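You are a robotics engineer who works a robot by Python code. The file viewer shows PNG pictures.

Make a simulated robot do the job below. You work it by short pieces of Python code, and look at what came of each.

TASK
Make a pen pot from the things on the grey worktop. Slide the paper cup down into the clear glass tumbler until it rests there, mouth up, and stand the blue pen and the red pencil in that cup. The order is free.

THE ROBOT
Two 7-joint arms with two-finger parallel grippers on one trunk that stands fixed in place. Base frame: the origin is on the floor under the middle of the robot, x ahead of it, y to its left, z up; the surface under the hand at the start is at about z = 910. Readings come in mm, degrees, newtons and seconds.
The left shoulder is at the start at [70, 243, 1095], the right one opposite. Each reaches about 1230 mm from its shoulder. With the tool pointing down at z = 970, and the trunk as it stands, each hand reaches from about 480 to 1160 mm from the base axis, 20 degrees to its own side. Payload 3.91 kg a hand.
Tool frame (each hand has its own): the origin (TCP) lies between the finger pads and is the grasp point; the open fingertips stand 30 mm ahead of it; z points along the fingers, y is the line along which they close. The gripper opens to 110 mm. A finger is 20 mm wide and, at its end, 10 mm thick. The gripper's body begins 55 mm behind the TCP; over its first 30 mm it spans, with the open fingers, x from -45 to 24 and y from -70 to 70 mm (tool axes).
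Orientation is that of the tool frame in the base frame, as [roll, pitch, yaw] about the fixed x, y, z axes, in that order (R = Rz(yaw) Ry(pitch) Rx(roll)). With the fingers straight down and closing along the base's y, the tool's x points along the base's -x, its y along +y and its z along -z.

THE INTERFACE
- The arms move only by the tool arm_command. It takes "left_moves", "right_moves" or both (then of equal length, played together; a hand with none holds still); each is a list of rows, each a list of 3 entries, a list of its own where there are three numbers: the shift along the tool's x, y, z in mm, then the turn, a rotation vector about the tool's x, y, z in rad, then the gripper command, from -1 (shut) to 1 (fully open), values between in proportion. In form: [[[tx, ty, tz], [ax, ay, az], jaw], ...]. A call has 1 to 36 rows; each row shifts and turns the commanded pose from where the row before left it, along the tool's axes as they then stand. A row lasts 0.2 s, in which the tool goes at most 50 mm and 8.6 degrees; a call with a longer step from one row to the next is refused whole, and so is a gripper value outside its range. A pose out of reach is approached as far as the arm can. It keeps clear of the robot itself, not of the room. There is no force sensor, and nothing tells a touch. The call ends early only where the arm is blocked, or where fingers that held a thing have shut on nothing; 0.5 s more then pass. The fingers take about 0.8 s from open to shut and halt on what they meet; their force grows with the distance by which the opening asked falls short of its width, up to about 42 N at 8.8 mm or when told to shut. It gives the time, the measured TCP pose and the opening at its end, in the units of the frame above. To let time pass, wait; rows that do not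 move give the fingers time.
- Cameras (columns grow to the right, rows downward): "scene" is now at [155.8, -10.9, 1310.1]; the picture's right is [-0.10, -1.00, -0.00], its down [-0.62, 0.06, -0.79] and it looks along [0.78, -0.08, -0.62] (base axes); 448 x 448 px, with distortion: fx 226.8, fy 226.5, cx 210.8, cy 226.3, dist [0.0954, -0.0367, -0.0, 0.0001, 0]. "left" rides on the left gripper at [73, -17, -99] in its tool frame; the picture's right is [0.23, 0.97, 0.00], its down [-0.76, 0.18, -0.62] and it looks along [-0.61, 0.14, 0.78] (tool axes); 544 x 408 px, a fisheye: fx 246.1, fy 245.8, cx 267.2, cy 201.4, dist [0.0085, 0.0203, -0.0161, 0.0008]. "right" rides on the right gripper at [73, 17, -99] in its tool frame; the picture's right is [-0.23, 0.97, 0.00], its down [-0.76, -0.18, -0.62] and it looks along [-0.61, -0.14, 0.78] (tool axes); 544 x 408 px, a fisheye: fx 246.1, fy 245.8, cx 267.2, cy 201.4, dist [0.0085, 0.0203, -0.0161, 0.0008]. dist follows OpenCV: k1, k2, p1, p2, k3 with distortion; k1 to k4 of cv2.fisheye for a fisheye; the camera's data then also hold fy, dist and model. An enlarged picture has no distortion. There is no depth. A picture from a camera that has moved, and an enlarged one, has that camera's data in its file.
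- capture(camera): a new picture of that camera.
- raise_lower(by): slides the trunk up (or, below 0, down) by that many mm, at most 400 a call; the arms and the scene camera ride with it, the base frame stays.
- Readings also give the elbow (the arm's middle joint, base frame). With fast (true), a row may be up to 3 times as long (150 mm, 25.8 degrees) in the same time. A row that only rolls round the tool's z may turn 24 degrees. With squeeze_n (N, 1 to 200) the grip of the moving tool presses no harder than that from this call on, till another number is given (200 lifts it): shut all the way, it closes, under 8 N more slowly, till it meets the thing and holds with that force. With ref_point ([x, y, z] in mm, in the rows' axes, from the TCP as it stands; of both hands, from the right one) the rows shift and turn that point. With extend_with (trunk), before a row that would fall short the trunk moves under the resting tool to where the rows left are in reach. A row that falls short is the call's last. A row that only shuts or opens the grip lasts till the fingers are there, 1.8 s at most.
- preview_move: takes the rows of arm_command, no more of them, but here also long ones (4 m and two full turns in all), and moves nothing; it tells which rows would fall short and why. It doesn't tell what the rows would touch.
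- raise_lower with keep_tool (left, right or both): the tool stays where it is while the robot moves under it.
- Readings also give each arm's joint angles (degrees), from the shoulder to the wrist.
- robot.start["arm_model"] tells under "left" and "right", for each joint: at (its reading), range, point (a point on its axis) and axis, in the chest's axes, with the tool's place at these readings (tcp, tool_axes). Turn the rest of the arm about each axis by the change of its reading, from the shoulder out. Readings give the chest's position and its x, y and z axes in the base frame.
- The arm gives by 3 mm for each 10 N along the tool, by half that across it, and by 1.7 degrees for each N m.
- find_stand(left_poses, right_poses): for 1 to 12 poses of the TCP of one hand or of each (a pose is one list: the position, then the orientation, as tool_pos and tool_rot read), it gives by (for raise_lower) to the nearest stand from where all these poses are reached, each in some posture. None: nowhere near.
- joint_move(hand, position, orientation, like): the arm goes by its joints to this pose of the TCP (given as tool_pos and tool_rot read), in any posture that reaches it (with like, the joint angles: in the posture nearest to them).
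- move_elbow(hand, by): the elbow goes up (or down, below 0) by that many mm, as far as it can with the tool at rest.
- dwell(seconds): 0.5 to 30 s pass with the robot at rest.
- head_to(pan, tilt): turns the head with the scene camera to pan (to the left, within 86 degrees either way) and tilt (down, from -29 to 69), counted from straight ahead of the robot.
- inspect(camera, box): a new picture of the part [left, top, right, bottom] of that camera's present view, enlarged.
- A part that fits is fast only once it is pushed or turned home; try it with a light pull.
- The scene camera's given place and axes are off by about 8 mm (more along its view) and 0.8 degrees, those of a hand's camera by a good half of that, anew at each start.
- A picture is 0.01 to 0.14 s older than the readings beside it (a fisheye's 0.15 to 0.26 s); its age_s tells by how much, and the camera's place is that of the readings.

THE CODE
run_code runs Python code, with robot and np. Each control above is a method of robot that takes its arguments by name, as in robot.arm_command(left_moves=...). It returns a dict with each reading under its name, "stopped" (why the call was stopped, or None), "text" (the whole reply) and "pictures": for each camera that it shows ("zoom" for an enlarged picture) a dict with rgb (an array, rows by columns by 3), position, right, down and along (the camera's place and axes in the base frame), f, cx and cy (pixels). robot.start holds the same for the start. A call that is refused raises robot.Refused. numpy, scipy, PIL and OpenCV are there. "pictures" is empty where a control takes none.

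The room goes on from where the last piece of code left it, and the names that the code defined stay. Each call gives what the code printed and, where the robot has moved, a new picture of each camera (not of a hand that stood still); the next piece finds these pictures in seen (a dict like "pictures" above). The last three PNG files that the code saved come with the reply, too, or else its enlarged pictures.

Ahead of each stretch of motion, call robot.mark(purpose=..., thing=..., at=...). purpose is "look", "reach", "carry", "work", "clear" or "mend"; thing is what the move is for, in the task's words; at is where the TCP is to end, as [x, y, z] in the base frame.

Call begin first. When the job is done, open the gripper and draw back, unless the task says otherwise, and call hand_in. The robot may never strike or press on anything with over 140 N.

Request:
begin()

```text
The code runs in /workdir/runs/start0.
t: 0.0
left_tool_pos: [833.7, 147.6, 1244.0]
left_tool_rot: [179.9, 0.0, 180.0]
left_width: 110.1
left_joint angles: [106.0, 31.9, -76.1, 82.2, -79.0, 113.4, -125.8]
left_elbow: [526.0, 496.7, 1235.3]
right_tool_pos: [597.6, -328.7, 1272.0]
right_tool_rot: [179.9, 0.0, -180.0]
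right_width: 110.0
right_joint angles: [-14.3, 131.3, 37.4, 112.3, -47.1, 88.8, -139.0]
right_elbow: [189.3, -636.2, 1449.8]
trunk travel left (down, up): [-540.0, 400.0]
chest position: [10.0, -1.5, 1093.9]
chest axes: [[1.0, -0.0002, -0.0087], [0.0002, 1.0, 0.0013], [0.0087, -0.0013, 1.0]]
head pan, tilt: [-5.6, 37.7]
at 0 s; pictures: scene, right, left
```

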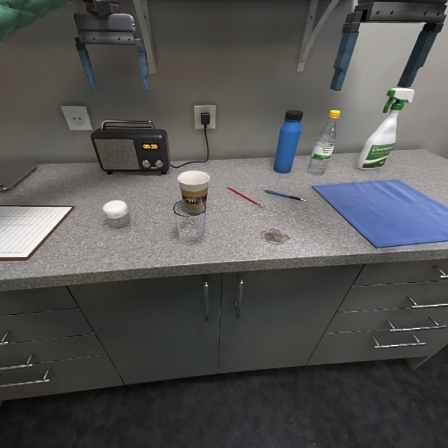

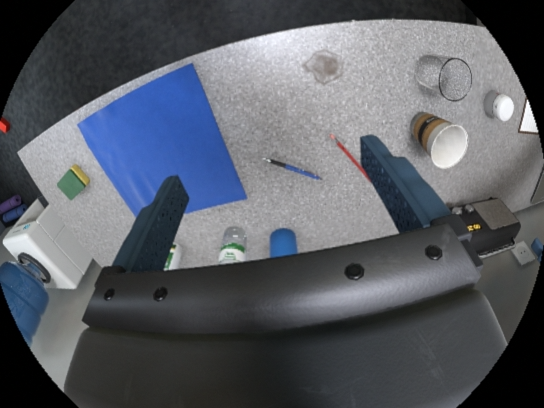

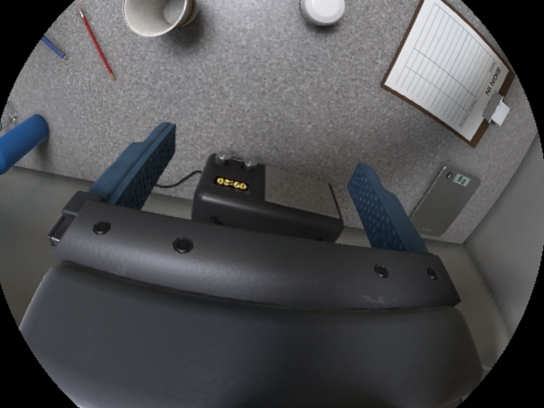

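```python
from PIL import Image
print(robot.start.keys())
print(robot.start['arm_model'])
for k,v in robot.start['pictures'].items():
    print(k,{a:b for a,b in v.items() if a!='rgb'})
Z={}
Z['s1']=robot.inspect(camera='scene',box=[150,160,240,250])['pictures']['zoom']
Z['s2']=robot.inspect(camera='scene',box=[220,150,315,245])['pictures']['zoom']
Z['r1']=robot.inspect(camera='right',box=[390,40,520,180])['pictures']['zoom']
for k,v in Z.items():
    print(k,v['rgb'].shape,{a:b for a,b in v.items() if a!='rgb'})
```

```text
dict_keys(['stopped', 'text', 't', 'left_tool_pos', 'left_tool_rot', 'left_width', 'left_joint angles', 'left_elbow', 'right_tool_pos', 'right_tool_rot', 'right_width', 'right_joint angles', 'right_elbow', 'trunk travel left (down, up)', 'chest position', 'chest axes', 'head pan, tilt', 'pictures', 'arm_model'])
{'left': {'at': [106.0, 31.86, -76.07, 82.18, -79.0, 113.37, -125.76], 'range': [[-66.0, 170.0], [-23.0, 147.0], [-147.0, 147.0], [2.0, 144.0], [-164.0, 164.0], [-115.0, 115.0], [-172.0, 172.0]], 'point': [[60.4, 157.3, 1.1], [60.4, 243.9, 1.0], [192.6, 329.6, 40.0], [516.5, 498.9, 145.1], [629.0, 403.6, 217.0], [808.8, 150.9, 355.0], [809.7, 150.8, 300.0]], 'axis': [[0.0, -1.0, 0.0013], [-0.2841, 0.0012, 0.9588], [-0.8144, -0.5281, -0.2406], [0.3975, -0.2056, -0.8943], [-0.5297, 0.7444, -0.4065], [0.8114, 0.5844, 0.0129], [-0.0167, 0.0012, 0.9999]], 'slides': [False, False, False, False, False, False, False], 'tcp': [812.0, 150.6, 165.0], 'tool_axes': [[-0.9999, 0.0001, -0.0167], [0.0001, 1.0, -0.0012], [0.0167, -0.0012, -0.9999]]}, 'right': {'at': [-14.3, 131.29, 37.39, 112.31, -47.06, 88.79, -139.01], 'range': [[-66.0, 170.0], [-23.0, 147.0], [-147.0, 147.0], [2.0, 144.0], [-164.0, 164.0], [-115.0, 115.0], [-172.0, 172.0]], 'point': [[60.4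, -154.5, 1.5], [60.4, -241.1, 1.6], [85.9, -362.9, 105.7], [178.2, -632.1, 358.1], [316.6, -547.5, 382.2], [572.8, -324.8, 379.0], [573.7, -324.9, 324.0]], 'axis': [[0.0, -1.0, 0.0013], [-0.9711, 0.0003, 0.2385], [0.1574, -0.7506, 0.6418], [-0.4474, 0.5252, 0.7239], [0.7548, 0.6559, -0.0094], [-0.656, 0.7547, -0.0119], [0.0166, -0.0014, -0.9999]], 'slides': [False, False, False, False, False, False, False], 'tcp': [575.9, -325.1, 189.0], 'tool_axes': [[-0.9999, -0.0003, -0.0166], [-0.0003, 1.0, -0.0014], [0.0166, -0.0014, -0.9999]]}}
scene {'position': array([ 155.8,  -10.9, 1310.1]), 'right': array([-9.730e-02, -9.953e-01, -4.000e-04]), 'down': array([-0.6157,  0.0605, -0.7857]), 'along': array([ 0.782 , -0.0762, -0.6186]), 'f': 226.8, 'cx': 210.8, 'cy': 226.3, 'fy': 226.5, 'dist': array([ 0.0954, -0.0367, -0.    ,  0.0001,  0.    ]), 'model': 'radial', 'age_s': 0.083}
right {'position': array([ 525.1, -311.7, 1369.2]), 'right': array([0.2274, 0.9738, 0.0017]), 'down': array([ 0.7623, -0.1791,  0.622 ]), 'along': array([ 0.606 , -0.1402, -0.7831]), 'f': 246.1, 'cx': 267.2, 'cy': 201.4, 'fy': 245.8, 'dist': array([ 0.0085,  0.0203, -0.0161,  0.0008]), 'model': 'fisheye', 'age_s': 0.208}
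left {'position': array([ 761. ,  130.3, 1342.2]), 'right': array([-0.2284,  0.9736,  0.0034]), 'down': array([0.7625, 0.1767, 0.6224]), 'along': array([ 0.6053,  0.1446, -0.7827]), 'f': 246.1, 'cx': 267.2, 'cy': 201.4, 'fy': 245.8, 'dist': array([ 0.0085,  0.0203, -0.0161,  0.0008]), 'model': 'fisheye', 'age_s': 0.193}
s1 (448, 448, 3) {'position': array([ 155.8,  -10.9, 1310.1]), 'right': array([-9.730e-02, -9.953e-01, -4.000e-04]), 'down': array([-0.6157,  0.0605, -0.7857]), 'along': array([ 0.782 , -0.0762, -0.6186]), 'f': 1134.2, 'cx': 302.1, 'cy': 329.3, 'age_s': 0.083}
s2 (448, 448, 3) {'position': array([ 155.8,  -10.9, 1310.1]), 'right': array([-9.730e-02, -9.953e-01, -4.000e-04]), 'down': array([-0.6157,  0.0605, -0.7857]), 'along': array([ 0.782 , -0.0762, -0.6186]), 'f': 1077.3, 'cx': -40.7, 'cy': 359.0, 'age_s': 0.083}
r1 (544, 544, 3) {'position': array([ 525.1, -311.7, 1369.2]), 'right': array([0.2274, 0.9738, 0.0017]), 'down': array([ 0.7623, -0.1791,  0.622 ]), 'along': array([ 0.606 , -0.1402, -0.7831]), 'f': 265.4, 'cx': -25.3, 'cy': 569.0, 'age_s': 0.208}
at 0 s; pictures: 002_zoom.png, 003_zoom.png, 004_zoom.png
```

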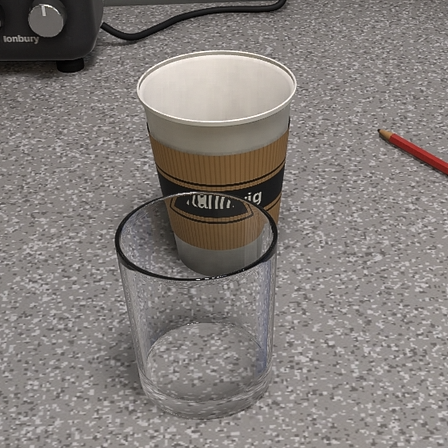

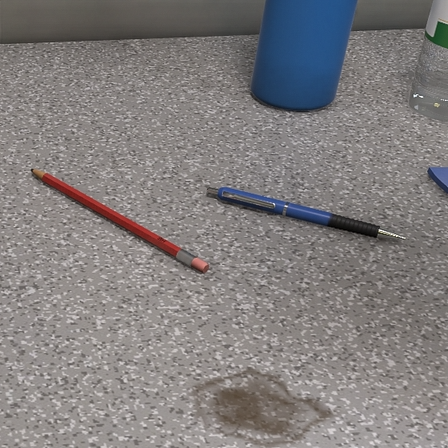

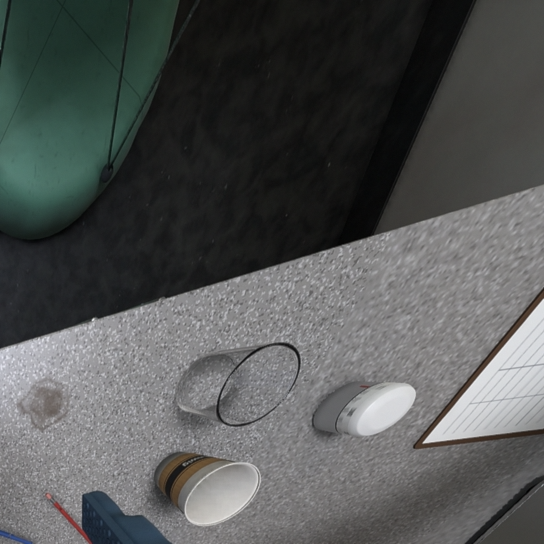

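```python
import cv2
from scipy.spatial.transform import Rotation as Rot
from scipy.optimize import least_squares
def camR(c): 
    M=np.array([c['right'],c['down'],c['along']]).T
    u,s,vt=np.linalg.svd(M); return u@vt
def ray(c,u,v):
    K=np.array([[c['f'],0,c['cx']],[0,c.get('fy',c['f']),c['cy']],[0,0,1]])
    p=np.array([[[u,v]]],float)
    m=c.get('model')
    if m=='fisheye': q=cv2.fisheye.undistortPoints(p,K,np.array(c['dist'],float))[0,0]
    elif m=='radial': q=cv2.undistortPoints(p,K,np.array(c['dist'],float))[0,0]
    else: q=np.array([(u-c['cx'])/c['f'],(v-c['cy'])/c['f']])
    d=camR(c)@np.array([q[0],q[1],1]); return np.array(c['position'],float),d/np.linalg.norm(d)
def proj(c,P):
    P=np.atleast_2d(P).astype(float); X=(P-c['position'])@camR(c)
    K=np.array([[c['f'],0,c['cx']],[0,c.get('fy',c['f']),c['cy']],[0,0,1]])
    m=c.get('model')
    if m=='fisheye': return cv2.fisheye.projectPoints(X[None],np.zeros(3),np.zeros(3),K,np.array(c['dist'],float))[0][0]
    if m=='radial': return cv2.projectPoints(X,np.zeros(3),np.zeros(3),K,np.array(c['dist'],float))[0][:,0]
    return np.c_[X[:,0]/X[:,2]*c['f']+c['cx'],X[:,1]/X[:,2]*c['f']+c['cy']]
def onz(c,u,v,z):
    o,d=ray(c,u,v); return o+d*(z-o[2])/d[2]
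def tri(obs):
    A=np.zeros((3,3));b=np.zeros(3)
    rs=[ray(c,u,v) for c,u,v in obs]
    for o,d in rs:
        M=np.eye(3)-np.outer(d,d);A+=M;b+=M@o
    P=np.linalg.solve(A,b)
    return P,[round(np.linalg.norm(np.cross(P-o,d)),1) for o,d in rs]
np.set_printoptions(precision=2,suppress=True)
S0=robot.start['pictures']
def zoom(cam,box): return robot.inspect(camera=cam,box=box)['pictures']['zoom']
def save(c,name,scale=2,box=None):
    im=Image.fromarray(c['rgb'] if isinstance(c,dict) else c)
    if box: im=im.crop(box)
    im=im.resize((int(im.width*scale),int(im.height*scale)),Image.BICUBIC); im.save(name)
Z['r2']=zoom('right',[405,100,475,172])
Z['r3']=zoom('right',[250,115,370,195])
Z['l1']=zoom('left',[30,0,200,90])
for k in ['r2','r3','l1']: save(Z[k],k+'.png',1.5); print(Z[k]['rgb'].shape,Z[k]['f'])
```

```text
(544, 544, 3) 949.2
(544, 544, 3) 1015.6
(544, 544, 3) 295.0
at 0 s; pictures: r2.png, r3.png, l1.png
```

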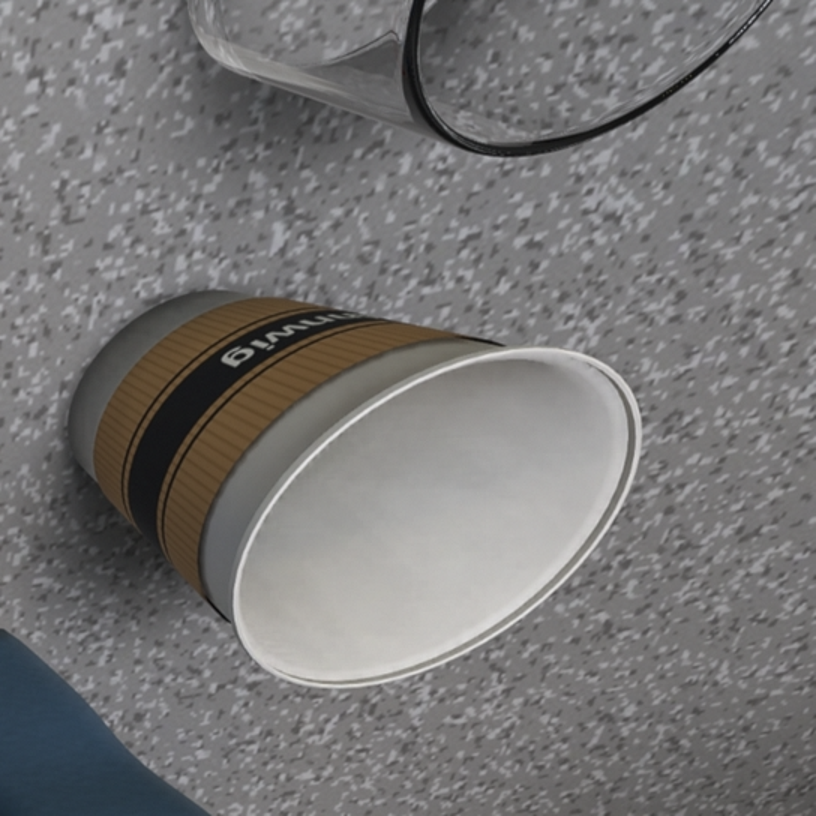

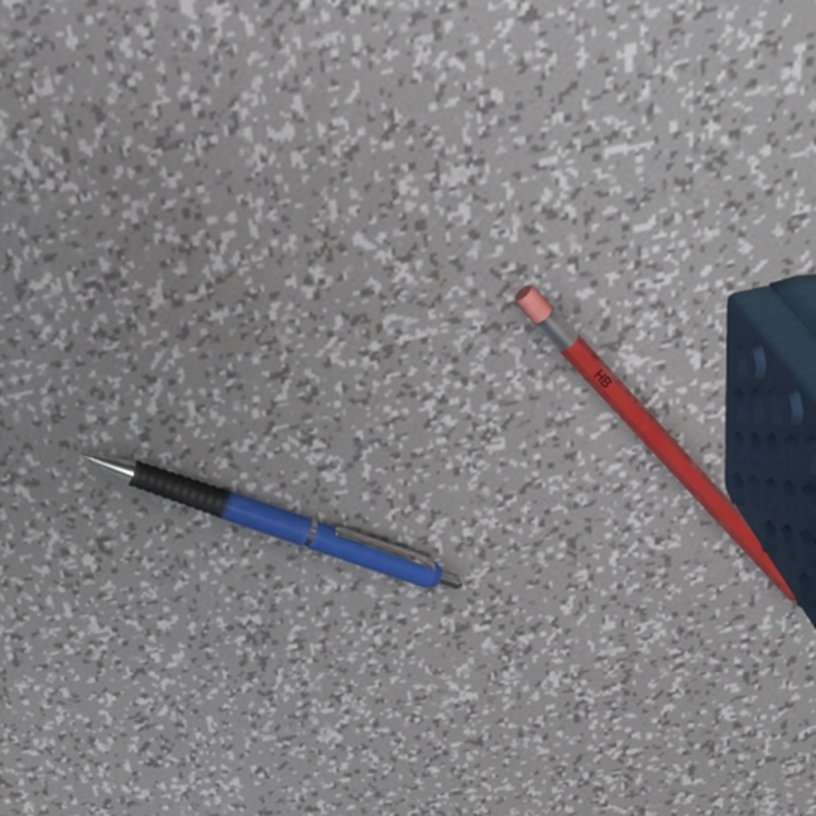

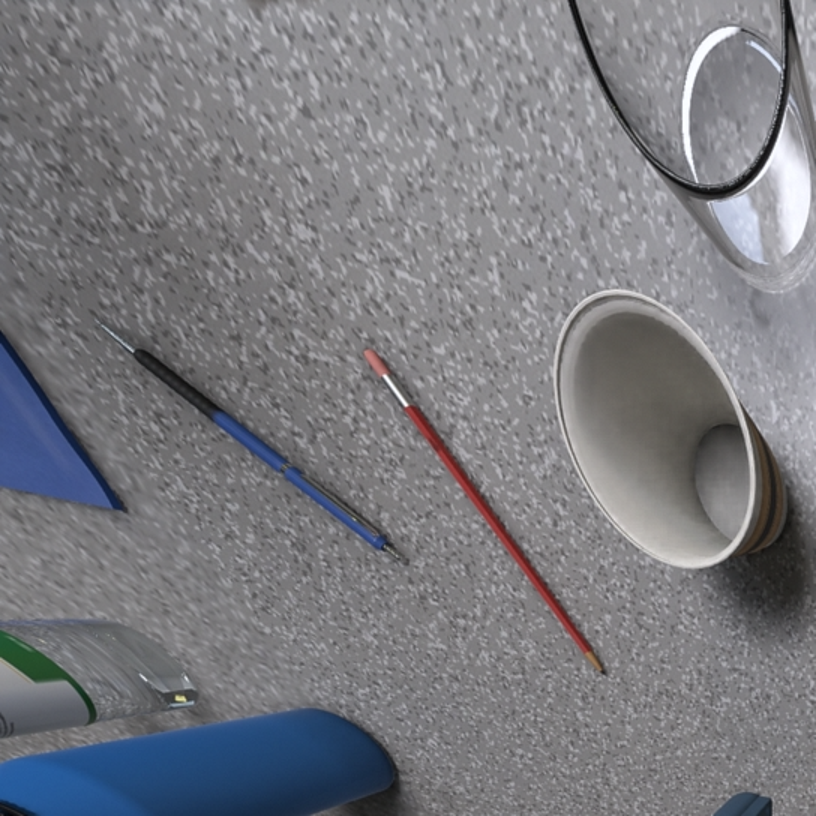

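```python
s=1.5
pts={
'eraser':[(Z['s2'],207,268),(Z['r3'],523/s,293/s),(Z['l1'],367/s,351/s)],
'pencil_tip':[(Z['s2'],31,169.5),(Z['l1'],605/s,674/s)],
'pen_tip':[(Z['s2'],406,239),(Z['r3'],83/s,456/s),(Z['l1'],96/s,321/s)],
'pen_top':[(Z['s2'],207,190.5),(Z['r3'],461/s,582/s),(Z['l1'],405/s,561/s)],
}
for k,o in pts.items():
    print(k,tri(o),[onz(c,u,v,914) for c,u,v in o])
Z['r4']=zoom('right',[410,50,478,105])
Z['s3']=zoom('scene',[165,190,220,245])
Z['s4']=zoom('scene',[168,165,223,220])
for k in ['r4','s3','s4']: save(Z[k],k+'.png',2); print(Z[k]['rgb'].shape,Z[k]['f'])
```

```text
eraser (array([ 732.02, -229.63,  919.15]), [np.float64(1.5), np.float64(4.7), np.float64(4.1)]) [array([ 737.83, -233.31,  914.  ]), array([ 739.61, -229.04,  914.  ]), array([ 728.3 , -231.06,  914.  ])]
pencil_tip (array([ 873.68, -133.33,  918.34]), [np.float64(2.4), np.float64(2.4)]) [array([ 884.45, -137.11,  914.  ]), array([ 874.11, -133.21,  914.  ])]
pen_tip (array([ 755.09, -375.11,  918.81]), [np.float64(2.2), np.float64(5.3), np.float64(4.0)]) [array([ 759.88, -380.42,  914.  ]), array([ 763.59, -376.13,  914.  ]), array([ 751.74, -377.28,  914.  ])]
pen_top (array([ 833.95, -257.9 ,  918.21]), [np.float64(2.1), np.float64(5.0), np.float64(4.5)]) [array([ 839.56, -262.14,  914.  ]), array([ 842.99, -257.3 ,  914.  ]), array([ 831.06, -257.44,  914.  ])]
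(544, 544, 3) 783.5
(448, 448, 3) 1847.2
(448, 448, 3) 1852.7
at 0 s; pictures: r4.png, s3.png, s4.png
```

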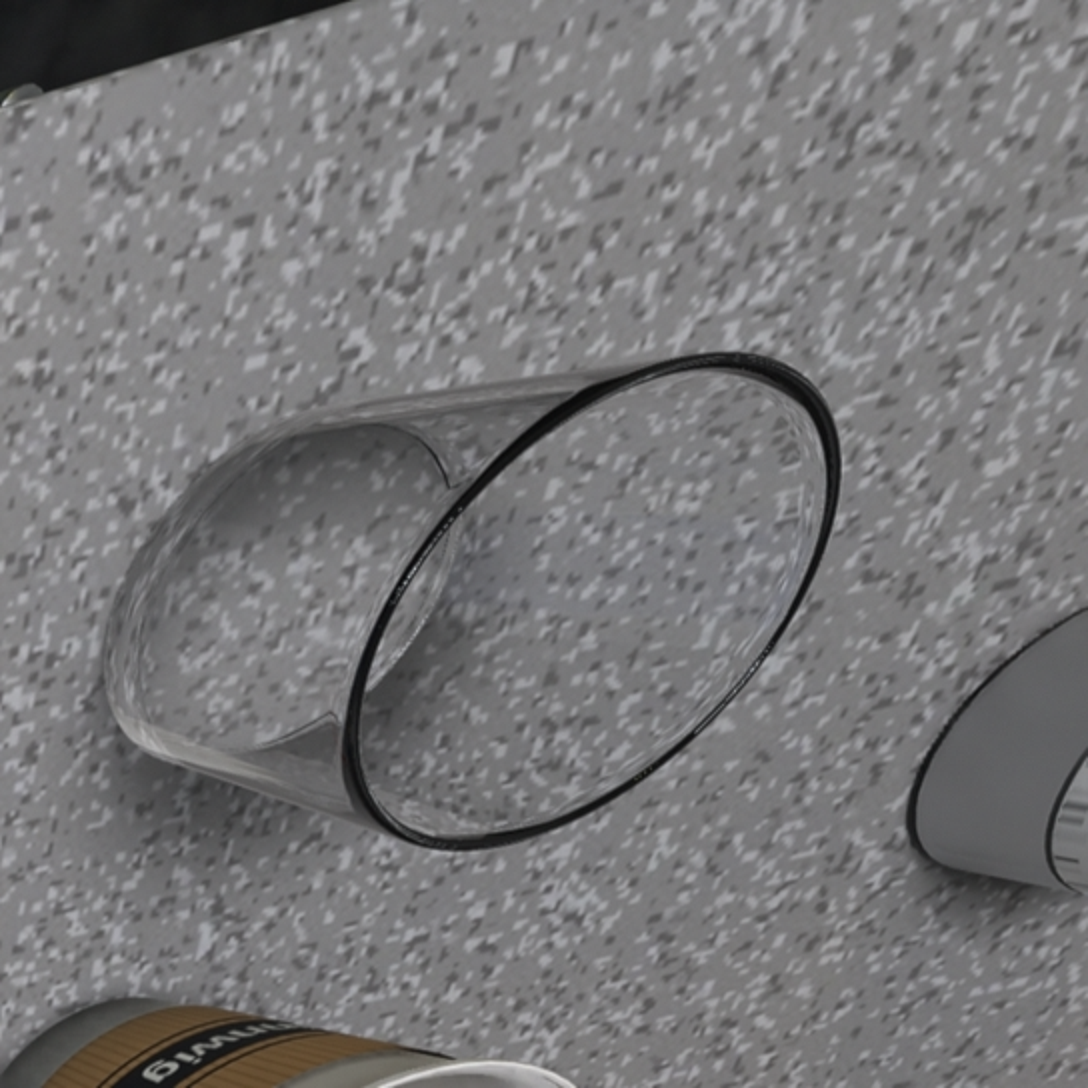

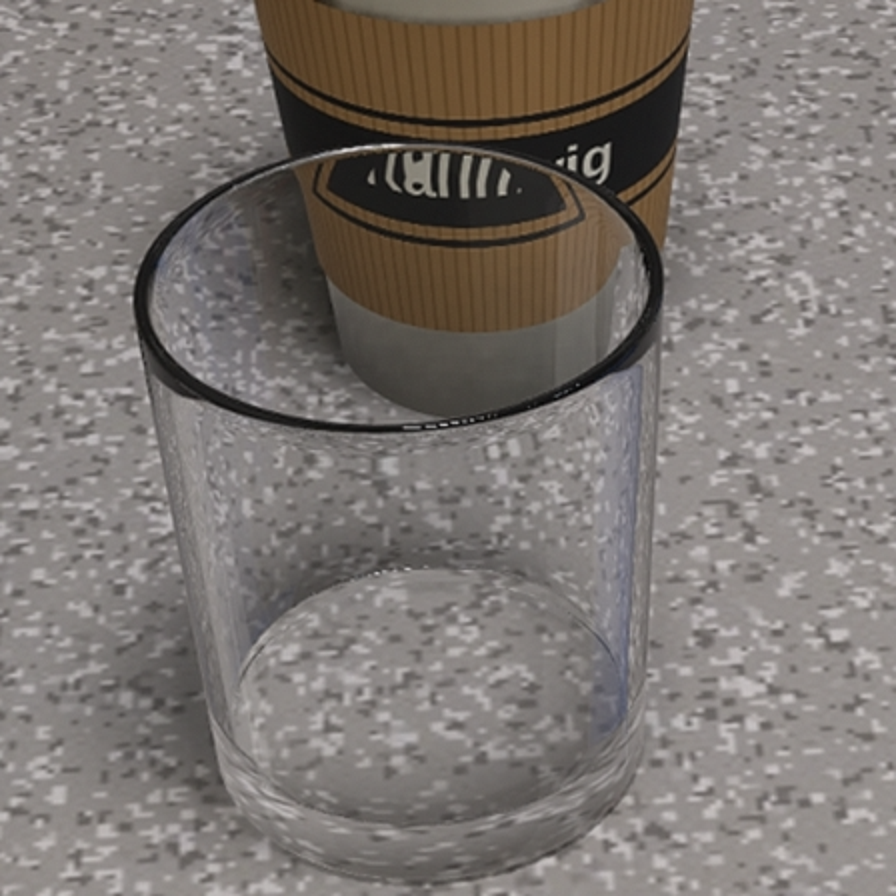

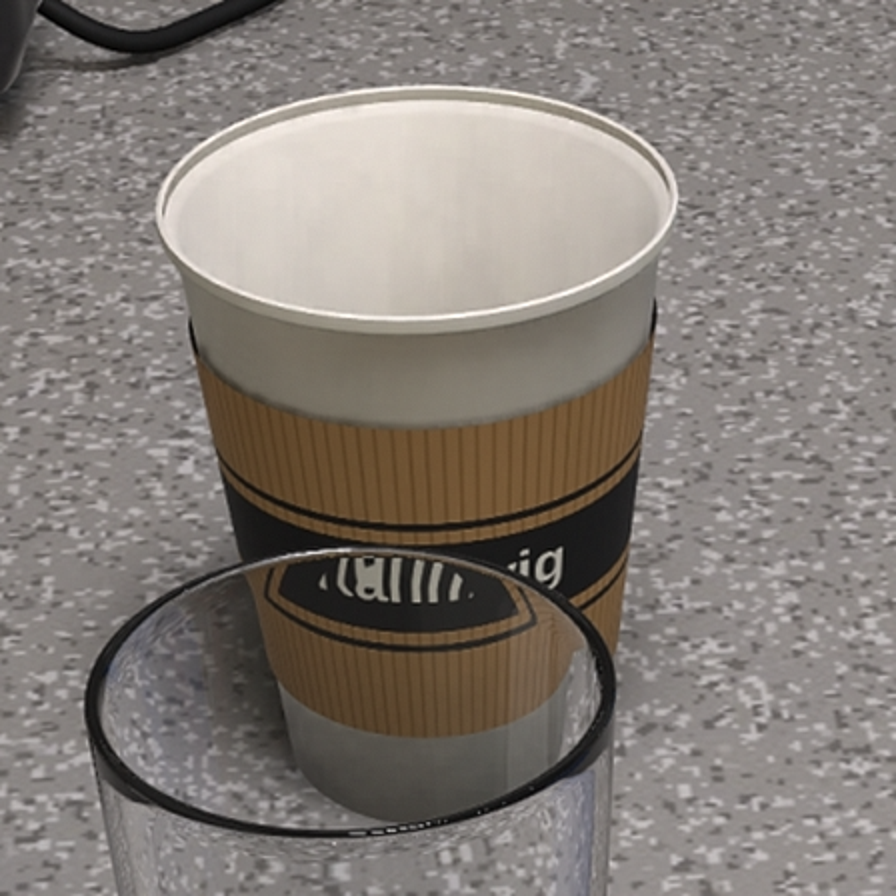

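```python
def fitcirc(obs,x0):
    def res(x):
        r=[]
        for c,ps in obs:
            for u,v in ps:
                P=onz(c,u,v,x[2]); r.append(np.hypot(*(P[:2]-x[:2]))-x[3])
        return np.array(r)
    o=least_squares(res,x0); return o.x,np.sqrt(np.mean(o.fun**2))
def circz(c,ps,z):
    P=np.array([onz(c,u,v,z) for u,v in ps])[:,:2]
    o=least_squares(lambda x:np.hypot(*(P-x[:2]).T)-x[2],[*P.mean(0),40]); return o.x,np.sqrt(np.mean(o.fun**2)).round(2)
A=np.array
cup_obs=[(Z['s4'],A([(156,215),(679,202),(420,85),(410,323),(250,120),(590,112),(230,291),(600,284)])/2),
 (Z['r2'],A([(231,600),(642,425),(340,688),(535,347),(350,399),(540,602)])/1.5),
 (Z['l1'],A([(554,370),(615,290),(692,569),(756,485),(580,470),(715,365)])/1.5)]
gl_obs=[(Z['s3'],A([(134,300),(663,283),(400,143),(395,432),(230,178),(580,178),(210,396),(590,381)])/2),
 (Z['r4'],A([(343,750),(841,465),(730,352),(455,851),(720,722),(470,480)])/2),
 (Z['l1'],A([(568,0),(710,198),(791,40),(625,133)])/1.5)]
for o,x0 in [(cup_obs,[720,-20,1015,42]),(gl_obs,[590,-15,1005,38])]:
    x,r=fitcirc(o,x0);print(x,r)
    for c,ps in o: print('  ',circz(c,ps,x[2]))
print('glass bottom',circz(Z['s3'],A([(213,760),(250,825),(330,870),(430,884),(540,865),(610,815),(645,745)])/2,912))
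print('cup bottom',circz(Z['r2'],A([(68,420),(80,380),(120,330),(200,292),(85,468)])/1.5,912))
```

```text
[ 741.05  -18.65 1025.18   44.93] 2.254990288427564
   (array([740.8 , -20.15,  44.76]), np.float64(0.35))
   (array([743.81, -19.12,  45.97]), np.float64(1.55))
   (array([737.95, -16.61,  43.88]), np.float64(0.82))
[ 622.26   -3.43 1004.58   39.36] 1.8528072732194263
   (array([622.17,  -4.32,  39.38]), np.float64(0.44))
   (array([624.47,  -3.98,  40.41]), np.float64(0.87))
   (array([618.4 ,  -1.95,  39.74]), np.float64(0.08))
glass bottom (array([624.84,  -4.68,  35.68]), np.float64(0.46))
cup bottom (array([746.89, -17.29,  29.71]), np.float64(0.09))
at 0 s; pictures: none, as the robot has not moved
```

```python
views=[]
def addviews(cam,boxes,tag):
    for b in boxes:
        z=zoom(cam,b); z['cam']=cam; z['tag']=tag; views.append(z)
addviews('scene',[[130,170,230,270],[215,165,315,265],[60,170,160,270]],'s0')
addviews('right',[[215,30,375,190],[340,25,480,165],[220,110,360,230]],'r0')
addviews('left',[[170,0,330,160],[70,10,200,140],[280,0,420,150]],'l0')
def Rm(rpy): return Rot.from_euler('xyz',rpy,degrees=True)
st={'last':robot.start}
def pose(h):
    r=st['last']; return A(r[h+'_tool_pos'],float),Rm(r[h+'_tool_rot'])
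def rows_from(p,R,poses,jaws):
    rows=[]
    for (q,S),j in zip(poses,jaws):
        rows.append([[float(x) for x in R.inv().apply(q-p)],[float(x) for x in (R.inv()*S).as_rotvec()],float(j)])
        p,R=q,S
    return rows
def bez(P,t):
    P=[A(x,float) for x in P]
    while len(P)>1: P=[(1-t)*a+t*b for a,b in zip(P[:-1],P[1:])]
    return P[0]
def sm(t,a=0,b=1):
    t=np.clip((t-a)/(b-a),0,1); return t*t*(3-2*t)
def slerp(R0,R1,t): return R0*Rot.from_rotvec((R0.inv()*R1).as_rotvec()*t)
def sample(f,v=35,w=7,ramp=2,nmin=2):
    # f(t)->(p,R); rows at even cost with eased ends
    ts=np.linspace(0,1,401); ps=[f(t) for t in ts]
    c=[0]+[max(np.linalg.norm(b[0]-a[0])/v,np.degrees((a[1].inv()*b[1]).magnitude())/w)+1e-9 for a,b in zip(ps[:-1],ps[1:])]
    c=np.cumsum(c); n=nmin
    while True:
        sp=A([min(1,(i+1)/(ramp+1),(n-i)/(ramp+1)) for i in range(n)])
        if sp.sum()>=c[-1]: break
        n+=1
    tt=np.interp(np.cumsum(sp)/sp.sum()*c[-1],c,ts)
    return [f(t) for t in tt]
def jaw(mm): return mm/55-1
def show(r):
    st['last']=r
    for k in ['stopped','t','left_tool_pos','left_tool_rot','left_width','left_joint angles','right_tool_pos','right_tool_rot','right_width','right_joint angles','left_elbow','right_elbow','chest position']:
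        if k in r: print(k,r[k])
RD=Rm([180,0,180])
p,R=pose('left')
tgt=A([741,-19,1095.])
ps=sample(lambda t:(bez([p,[760,10,1200],tgt],t),slerp(R,RD,t)))
rowsL=rows_from(p,R,ps,[1]*len(ps))
print(len(rowsL)); print(robot.preview_move(left_moves=rowsL)['text'])
z=zoom('scene',[40,0,400,200]); save(z,'wide.png',2)
```

```text
10
every row is in reach
at 0 s; pictures: scene, wide.png
```

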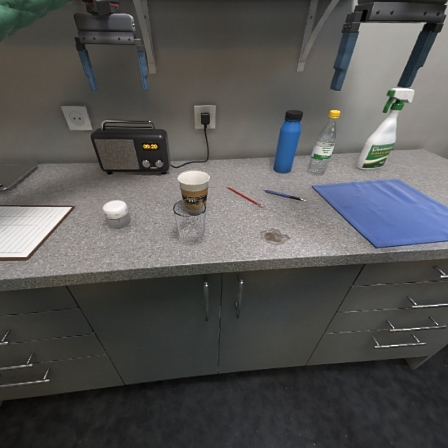

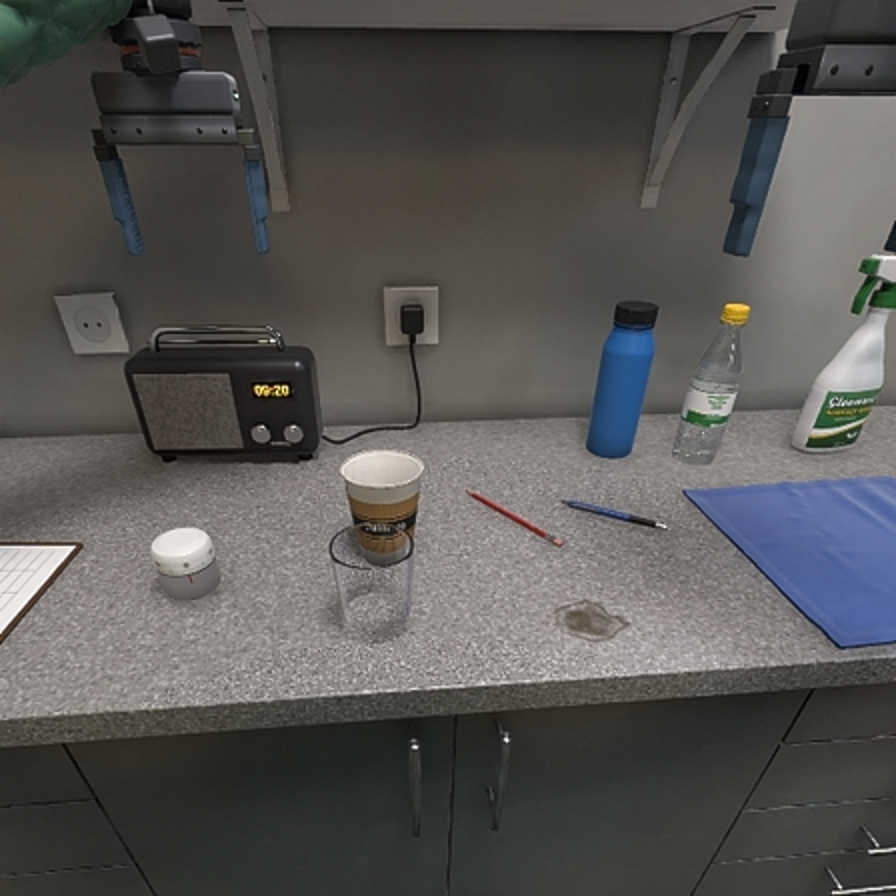

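```python
robot.mark(purpose='reach',thing='paper cup',at=[741,-19,1018])
r=robot.arm_command(left_moves=rowsL); show(r)
```

```text
stopped None
t 3.2
left_tool_pos [741.4, -18.2, 1095.9]
left_tool_rot [179.9, -0.1, 180.0]
left_width 110.1
left_joint angles [107.0, 26.1, -90.3, 98.2, -74.2, 94.8, -107.3]
right_tool_pos [597.7, -328.5, 1271.9]
right_tool_rot [179.9, 0.0, -180.0]
right_width 110.0
right_joint angles [-14.4, 131.4, 37.5, 112.2, -46.9, 88.8, -139.0]
left_elbow [553.1, 447.5, 1242.6]
right_elbow [193.1, -634.6, 1449.2]
chest position [9.7, -1.8, 1093.6]
at 3 s; pictures: scene, left
```

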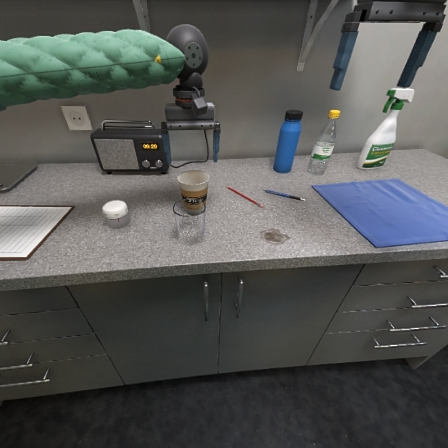

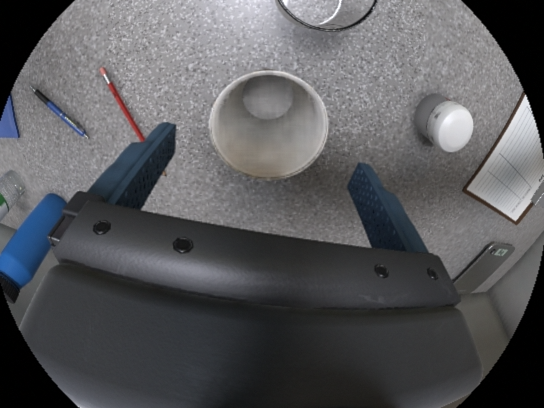

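```python
addviews('left',[[190,40,350,200],[110,10,250,140],[310,10,450,160],[20,60,130,170]],'l1')
X0,Y0,RES=540,-520,0.5   # ortho map origin and mm/px
NX,NY=1000,1800
def corr(c,x):
    # x: 6-vector mount error in camera axes
    d=dict(c); R=camR(c); d['position']=A(c['position'])+R@x[:3]
    R2=R@Rot.from_rotvec(x[3:6]).as_matrix(); d['right'],d['down'],d['along']=R2.T
    return d
def ortho(c,z):
    gx,gy=np.meshgrid(X0+np.arange(NX)*RES,Y0+np.arange(NY)*RES,indexing='ij')
    uv=proj(c,np.c_[gx.ravel(),gy.ravel(),np.full(gx.size,z)]).reshape(NX,NY,2).astype(np.float32)
    g=cv2.cvtColor(c['rgb'],cv2.COLOR_RGB2GRAY).astype(np.float32)
    o=cv2.remap(g,uv[...,0],uv[...,1],cv2.INTER_CUBIC)
    m=(uv[...,0]>2)&(uv[...,0]<g.shape[1]-3)&(uv[...,1]>2)&(uv[...,1]<g.shape[0]-3)
    o=cv2.GaussianBlur(o,(0,0),1.6)-cv2.GaussianBlur(o,(0,0),8)
    return o,m
E={k:np.zeros(6) for k in ['scene','left','right']}; ZT=912.
def match(a,b,oa,ob,z,W=24,Sr=44,step=50,thr=0.62):
    ca,cb=corr(a,E[a['cam']]),corr(b,E[b['cam']]); out=[]
    for i in range(W+Sr,NX-W-Sr,step):
        for j in range(W+Sr,NY-W-Sr,step):
            if not(oa[1][i-W-8:i+W+8,j-W-8:j+W+8].all() and ob[1][i-W-16:i+W+16,j-W-16:j+W+16].all()): continue
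            T=oa[0][i-W:i+W+1,j-W:j+W+1]
            if T.std()<2 or np.abs(T).max()>6*T.std(): continue
            r=cv2.matchTemplate(ob[0][i-W-Sr:i+W+Sr+1,j-W-Sr:j+W+Sr+1],T,cv2.TM_CCOEFF_NORMED)
            k,l=np.unravel_index(r.argmax(),r.shape)
            if r[k,l]<thr or min(k,l)<1 or max(k,l)>2*Sr-1: continue
            r2=r.copy(); r2[max(0,k-7):k+8,max(0,l-7):l+8]=-1
            if r2.max()>r[k,l]-0.2: continue
            dk=0.5*(r[k-1,l]-r[k+1,l])/(r[k-1,l]-2*r[k,l]+r[k+1,l]); dl=0.5*(r[k,l-1]-r[k,l+1])/(r[k,l-1]-2*r[k,l]+r[k,l+1])
            Pa=[X0+i*RES,Y0+j*RES,z]; Pb=[X0+(i+k+dk-Sr)*RES,Y0+(j+l+dl-Sr)*RES,z]
            out.append(np.r_[proj(ca,Pa)[0],proj(cb,Pb)[0]])
    return A(out)
def onzv(c,uv,z):
    d=np.c_[(uv[:,0]-c['cx'])/c['f'],(uv[:,1]-c['cy'])/c['f'],np.ones(len(uv))]@camR(c).T
    return c['position']+d*((z-c['position'][2])/d[:,2])[:,None]
def allmatch(Sr=44):
    O=[ortho(corr(v,E[v['cam']]),ZT) for v in views]; M=[]
    for i in range(len(views)):
        for j in range(i):
            if views[i]['tag']==views[j]['tag']: continue
            m=match(views[i],views[j],O[i],O[j],ZT,Sr=Sr)
            if len(m)>=3: M.append((i,j,m))
    return M
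import time; t0=time.time()
M=allmatch(); print(time.time()-t0,[(views[i]['tag'],views[j]['tag'],len(m)) for i,j,m in M])
def solve():
    global ZT,ET
    cams=['scene','left','right']; tags=sorted({v['tag'] for v in views})
    sig={'scene':[5,5,8,.009,.009,.009],'left':[3,3,4.5,.005,.005,.005],'right':[3,3,4.5,.005,.005,.005]}
    tsig=A([.3,.3,.3,.0008,.0008,.0008])
    def unpack(x):
        return {k:x[6*i:6*i+6]*sig[k] for i,k in enumerate(cams)},{k:x[19+6*i:25+6*i]*tsig for i,k in enumerate(tags)},910+x[18]*5
    def res(x,raw=False):
        e,et,z=unpack(x); C=[corr(v,e[v['cam']]+et[v['tag']]) for v in views]
        r=np.concatenate([(onzv(C[i],m[:,:2],z)-onzv(C[j],m[:,2:],z))[:,:2].ravel() for i,j,m in M])
        if raw: return r
        r=r/0.5; r=np.sign(r)*np.sqrt(np.log1p(r*r))
        return np.r_[r,x]
    o=least_squares(lambda x:np.r_[res(x,True),x],np.zeros(19+6*len(tags)),loss='soft_l1',f_scale=2)
    o=least_squares(res,o.x)
    e,ET,ZT=unpack(o.x); E.update(e); r=res(o.x,True)
    cov=np.linalg.inv(o.jac.T@o.jac); sd=np.sqrt(np.diag(cov))
    print('n',len(r)//2,'med',np.median(np.abs(r)),'ZT',ZT,'+-',sd[18]*5)
    for i,k in enumerate(cams): print(k,E[k][:3],np.degrees(E[k][3:]),'sd',(sd[6*i:6*i+6]*sig[k])[:3],np.degrees((sd[6*i:6*i+6]*sig[k])[3:]))
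    for k in tags: print(k,ET[k][:3],np.degrees(ET[k][3:]))
solve()
save(views[-4],'lcup.png',1.5)
```

```text
2.0233404636383057 [('r0', 's0', 86), ('r0', 's0', 48), ('r0', 's0', 33), ('r0', 's0', 64), ('r0', 's0', 110), ('l0', 's0', 54), ('l0', 's0', 58), ('l0', 'r0', 60), ('l0', 's0', 17), ('l0', 's0', 72), ('l0', 'r0', 14), ('l0', 'r0', 11), ('l0', 'r0', 54), ('l0', 's0', 4), ('l0', 's0', 63), ('l0', 'r0', 45), ('l1', 's0', 13), ('l1', 'r0', 5), ('l1', 'l0', 8), ('l1', 'l0', 7), ('l1', 's0', 4), ('l1', 's0', 29), ('l1', 'r0', 18), ('l1', 'r0', 21), ('l1', 'r0', 10), ('l1', 'l0', 13), ('l1', 's0', 25), ('l1', 's0', 30), ('l1', 'r0', 29), ('l1', 'l0', 12), ('l1', 'l0', 8), ('l1', 's0', 5), ('l1', 's0', 103), ('l1', 'r0', 84), ('l1', 'r0', 30), ('l1', 'r0', 70), ('l1', 'l0', 20)]
n 1337 med 0.0414047935651638 ZT 913.0296039467755 +- 2.363185546620131
scene [ 0.88  1.76 -1.42] [-0.04 -0.09 -0.09] sd [2.15 1.96 2.78] [0.05 0.1  0.08]
left [-1.07  2.3   1.35] [-0.08 -0.1   0.2 ] sd [2.04 1.95 2.66] [0.04 0.08 0.09]
right [ 0.5  -2.6   0.04] [ 0.57 -0.16  0.17] sd [2.02 1.95 2.68] [0.05 0.08 0.1 ]
l0 [-0.42  0.09 -1.09] [ 0.02 -0.08 -0.01]
l1 [ 0.41 -0.06  1.09] [-0.02  0.08  0.01]
r0 [ 0.01 -0.03  0.  ] [ 0.01 -0.    0.  ]
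s0 [ 0.    0.01 -0.  ] [-0. -0. -0.]
at 3 s; pictures: lcup.png
```

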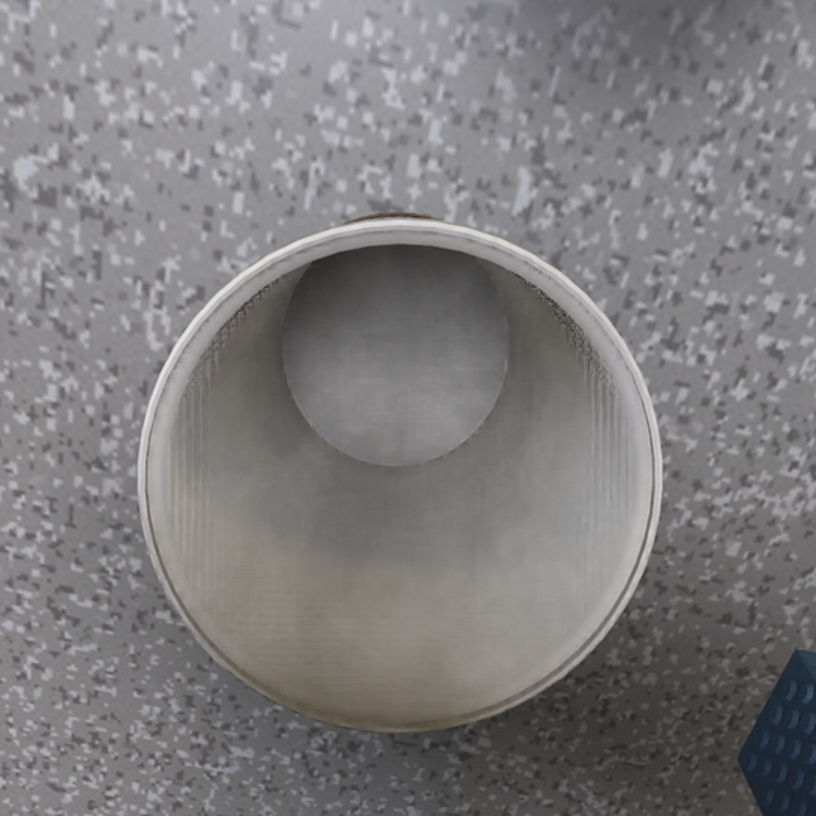

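```python
for k,v in Z.items():
    v['cam']={'s':'scene','r':'right','l':'left'}[k[0]]; v['tag']=k[0]+'0'
def C(v,cam=None):
    return corr(v,E[cam or v['cam']]+ET.get(v.get('tag'),np.zeros(6)))
lc=views[-4]
cup_obs2=cup_obs+[(lc,A([(137,485),(663,485),(400,220),(400,732),(215,301),(585,301),(212,660),(590,659)])/1.5)]
for o,x0 in [(cup_obs2,[720,-20,1015,42]),(gl_obs,[590,-15,1005,38])]:
    o=[(C(c),p) for c,p in o]
    x,r=fitcirc(o,x0);print(x,r)
    for c,ps in o: print('  ',circz(c,ps,x[2]))
print('glass bottom',circz(C(Z['s3']),A([(213,760),(250,825),(330,870),(430,884),(540,865),(610,815),(645,745)])/2,ZT))
print('cup bottom',circz(C(Z['r2']),A([(68,420),(80,380),(120,330),(200,292),(85,468)])/1.5,ZT))
for z in [913,918,923]: print('cup floor',z,circz(C(lc),A([(282,345),(509,345),(395,466),(315,432),(475,433),(312,265)])/1.5,z))
for k,o in pts.items(): print(k,tri([(C(c),u,v) for c,u,v in o]))
def overlay(c,Ps,name,scale=2,lines=True):
    im=cv2.resize(c['rgb'],None,fx=scale,fy=scale,interpolation=cv2.INTER_CUBIC)
    for P in Ps:
        uv=(proj(c,P)+0.5)*scale-0.5
        if len(uv)>1: cv2.polylines(im,[np.round(uv*16).astype(np.int32)],False,(0,255,0),1,cv2.LINE_AA,4)
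        else: cv2.circle(im,tuple(int(x) for x in np.round(uv[0])),3,(255,0,255),1)
    Image.fromarray(im).save(name)
def fingers(h,w=None):
    p,R=pose(h); w=(st['last'][h+'_width'] if w is None else w)/2; out=[]
    for s in (-1,1):
        out.append(p+R.apply([[10,s*w,0],[10,s*w,30],[-10,s*w,30],[-10,s*w,0],[-10,s*w,30],[-10,s*(w+10),30],[10,s*(w+10),30],[10,s*w,30]]))
    return out
def circle(x,y,z,r): 
    a=np.linspace(0,2*np.pi,73); return np.c_[x+r*np.cos(a),y+r*np.sin(a),np.full(73,z)]
zs=zoom('scene',[155,120,230,195]); overlay(C(zs,'scene'),fingers('left'),'a.png')
rc=robot.capture(camera='right')['pictures']['right']; u,v=proj(rc,[741,-18,1060])[0]; print(u,v)
zr=zoom('right',[int(u-25),int(v-30),int(u+25),int(v+30)]); overlay(C(zr,'right'),fingers('left'),'b.png')
zl=zoom('left',[130,90,410,260]); overlay(C(zl,'left'),fingers('left'),'c.png')
```

```text
[ 739.71  -19.19 1023.39   44.92] 1.0558126107871886
   (array([739.99, -19.62,  44.85]), np.float64(0.34))
   (array([738.7 , -19.6 ,  45.66]), np.float64(1.44))
   (array([739.75, -18.99,  44.31]), np.float64(0.82))
   (array([740.14, -18.73,  44.92]), np.float64(0.44))
[ 619.81   -3.65 1003.57   39.78] 0.716889396083963
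   (array([619.81,  -4.03,  39.37]), np.float64(0.44))
   (array([619.89,  -3.55,  40.28]), np.float64(0.78))
   (array([619.58,  -3.19,  40.  ]), np.float64(0.08))
glass bottom (array([620.01,  -4.44,  35.51]), np.float64(0.45))
cup bottom (array([739.64, -19.13,  29.38]), np.float64(0.06))
cup floor 913 (array([741.05, -18.56,  29.19]), np.float64(0.15))
cup floor 918 (array([739.83, -18.88,  28.67]), np.float64(0.14))
cup floor 923 (array([738.61, -19.2 ,  28.15]), np.float64(0.14))
eraser (array([ 729.64, -229.9 ,  917.74]), [np.float64(0.6), np.float64(0.6), np.float64(0.0)])
pencil_tip (array([ 875.65, -134.83,  916.21]), [np.float64(0.4), np.float64(0.4)])
pen_tip (array([ 752.15, -375.03,  917.81]), [np.float64(1.1), np.float64(1.1), np.float64(0.3)])
pen_top (array([ 831.7 , -258.27,  916.49]), [np.float64(0.9), np.float64(0.7), np.float64(0.4)])
461.2383350780713 154.93008557595255
at 3 s; pictures: a.png, b.png, c.png
```

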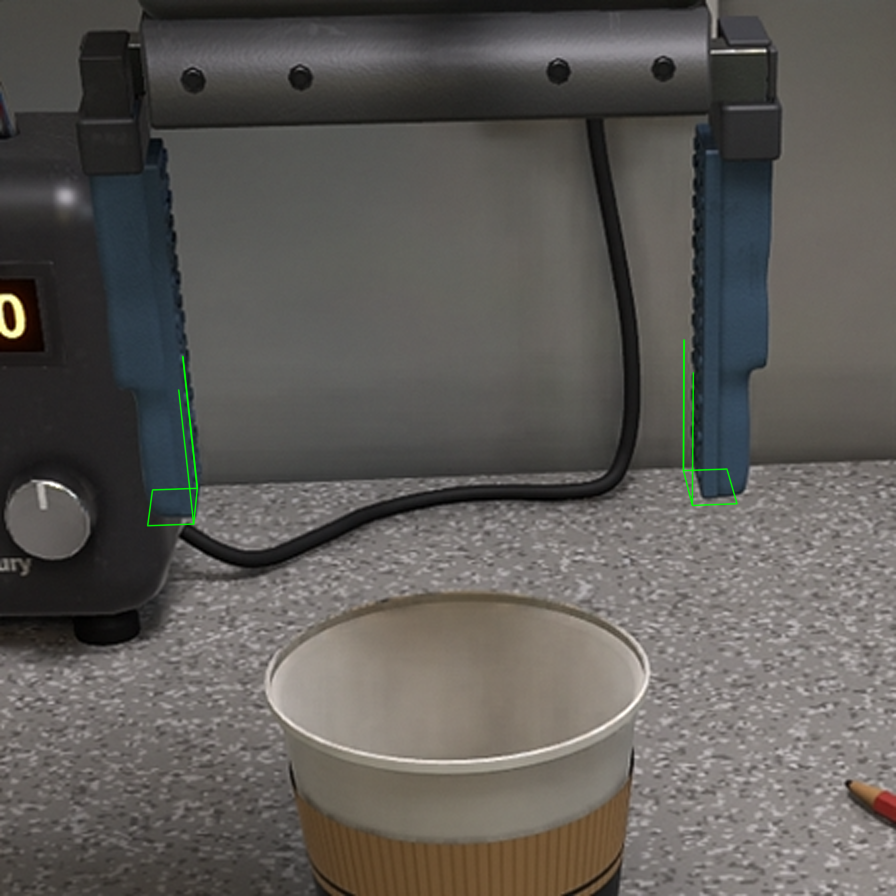

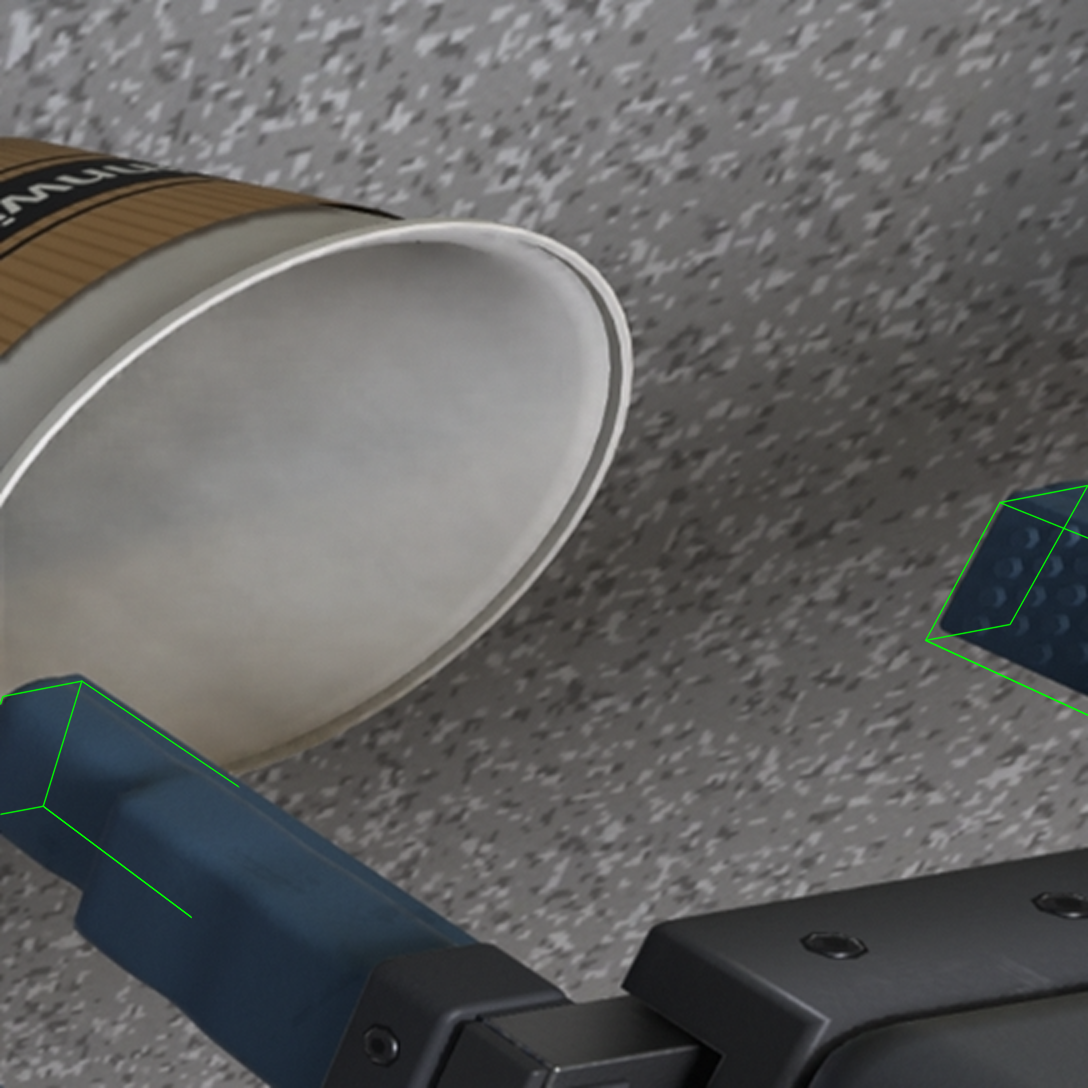

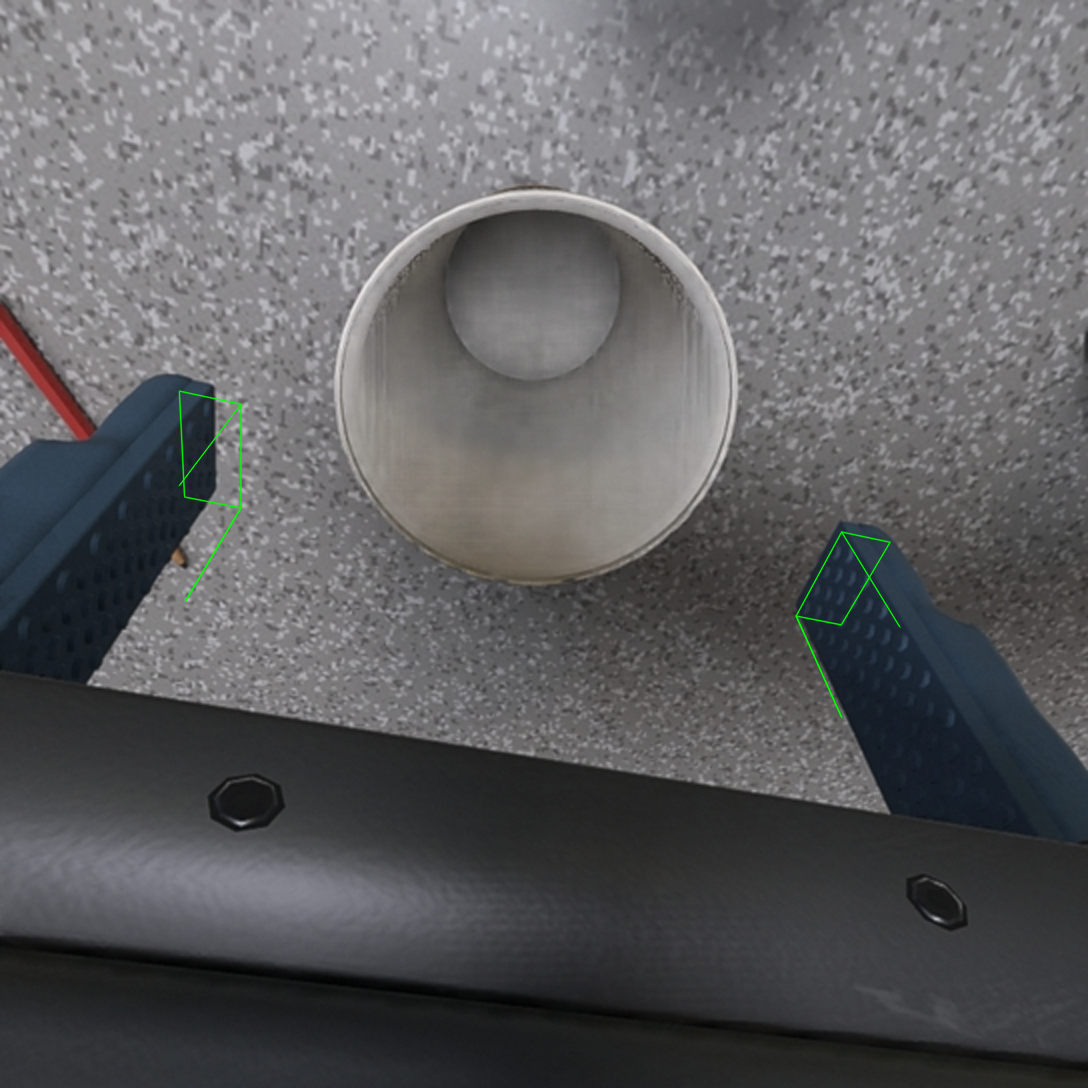

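```python
p,R=pose('left')
a,b,c=C(zs,'scene'),C(zr,'right'),corr(zl,E['left']+ET['l1'])
P1=tri([(a,190/2,516/2),(b,1005/2,497/2),(c,843/2,521/2)]); P2=tri([(a,701/2,497/2),(b,81/2,675/2),(c,214/2,385/2)]); P3=tri([(b,938/2,626/2),(c,797/2,612/2)])
for P in (P1,P2,P3): print(P[0]-p,P[1])
# cup profile from the scene silhouette
cs=C(Z['s4'])
for u,v in [(178,270),(188,315),(191,340),(218,455),(240,555),(661,255),(655,300),(656,330),(642,450),(629,570),(619,650),(278,680),(291,745)]:
    o,d=ray(cs,u/2,v/2); cc=A([740,-19.6]); t=((cc-o[:2])@d[:2])/(d[:2]@d[:2]); P=o+t*d
    print((u,v),'h',round(P[2]-ZT,1),'r',round(np.linalg.norm(P[:2]-cc),2))
print('glass inner',circz(C(Z['s3']),A([(148,300),(650,283),(400,152),(395,424)])/2,1003.57))
```

```text
[-11.83  54.58 -28.35] [np.float64(1.1), np.float64(0.7), np.float64(0.8)]
[-13.01 -57.17 -27.32] [np.float64(0.4), np.float64(0.3), np.float64(0.3)]
[  7.97  54.87 -28.91] [np.float64(0.5), np.float64(0.5)]
(178, 270) h 100.0 r 42.02
(188, 315) h 91.3 r 41.04
(191, 340) h 86.4 r 40.93
(218, 455) h 63.1 r 38.09
(240, 555) h 42.1 r 35.77
(661, 255) h 99.3 r 41.54
(655, 300) h 90.6 r 40.43
(656, 330) h 84.8 r 40.57
(642, 450) h 60.6 r 37.88
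(629, 570) h 35.3 r 35.25
(619, 650) h 17.7 r 33.18
(278, 680) h 14.3 r 30.8
(291, 745) h -0.6 r 29.38
glass inner (array([619.34,  -4.32,  37.1 ]), np.float64(0.33))
at 3 s; pictures: none, as the robot has not moved
```

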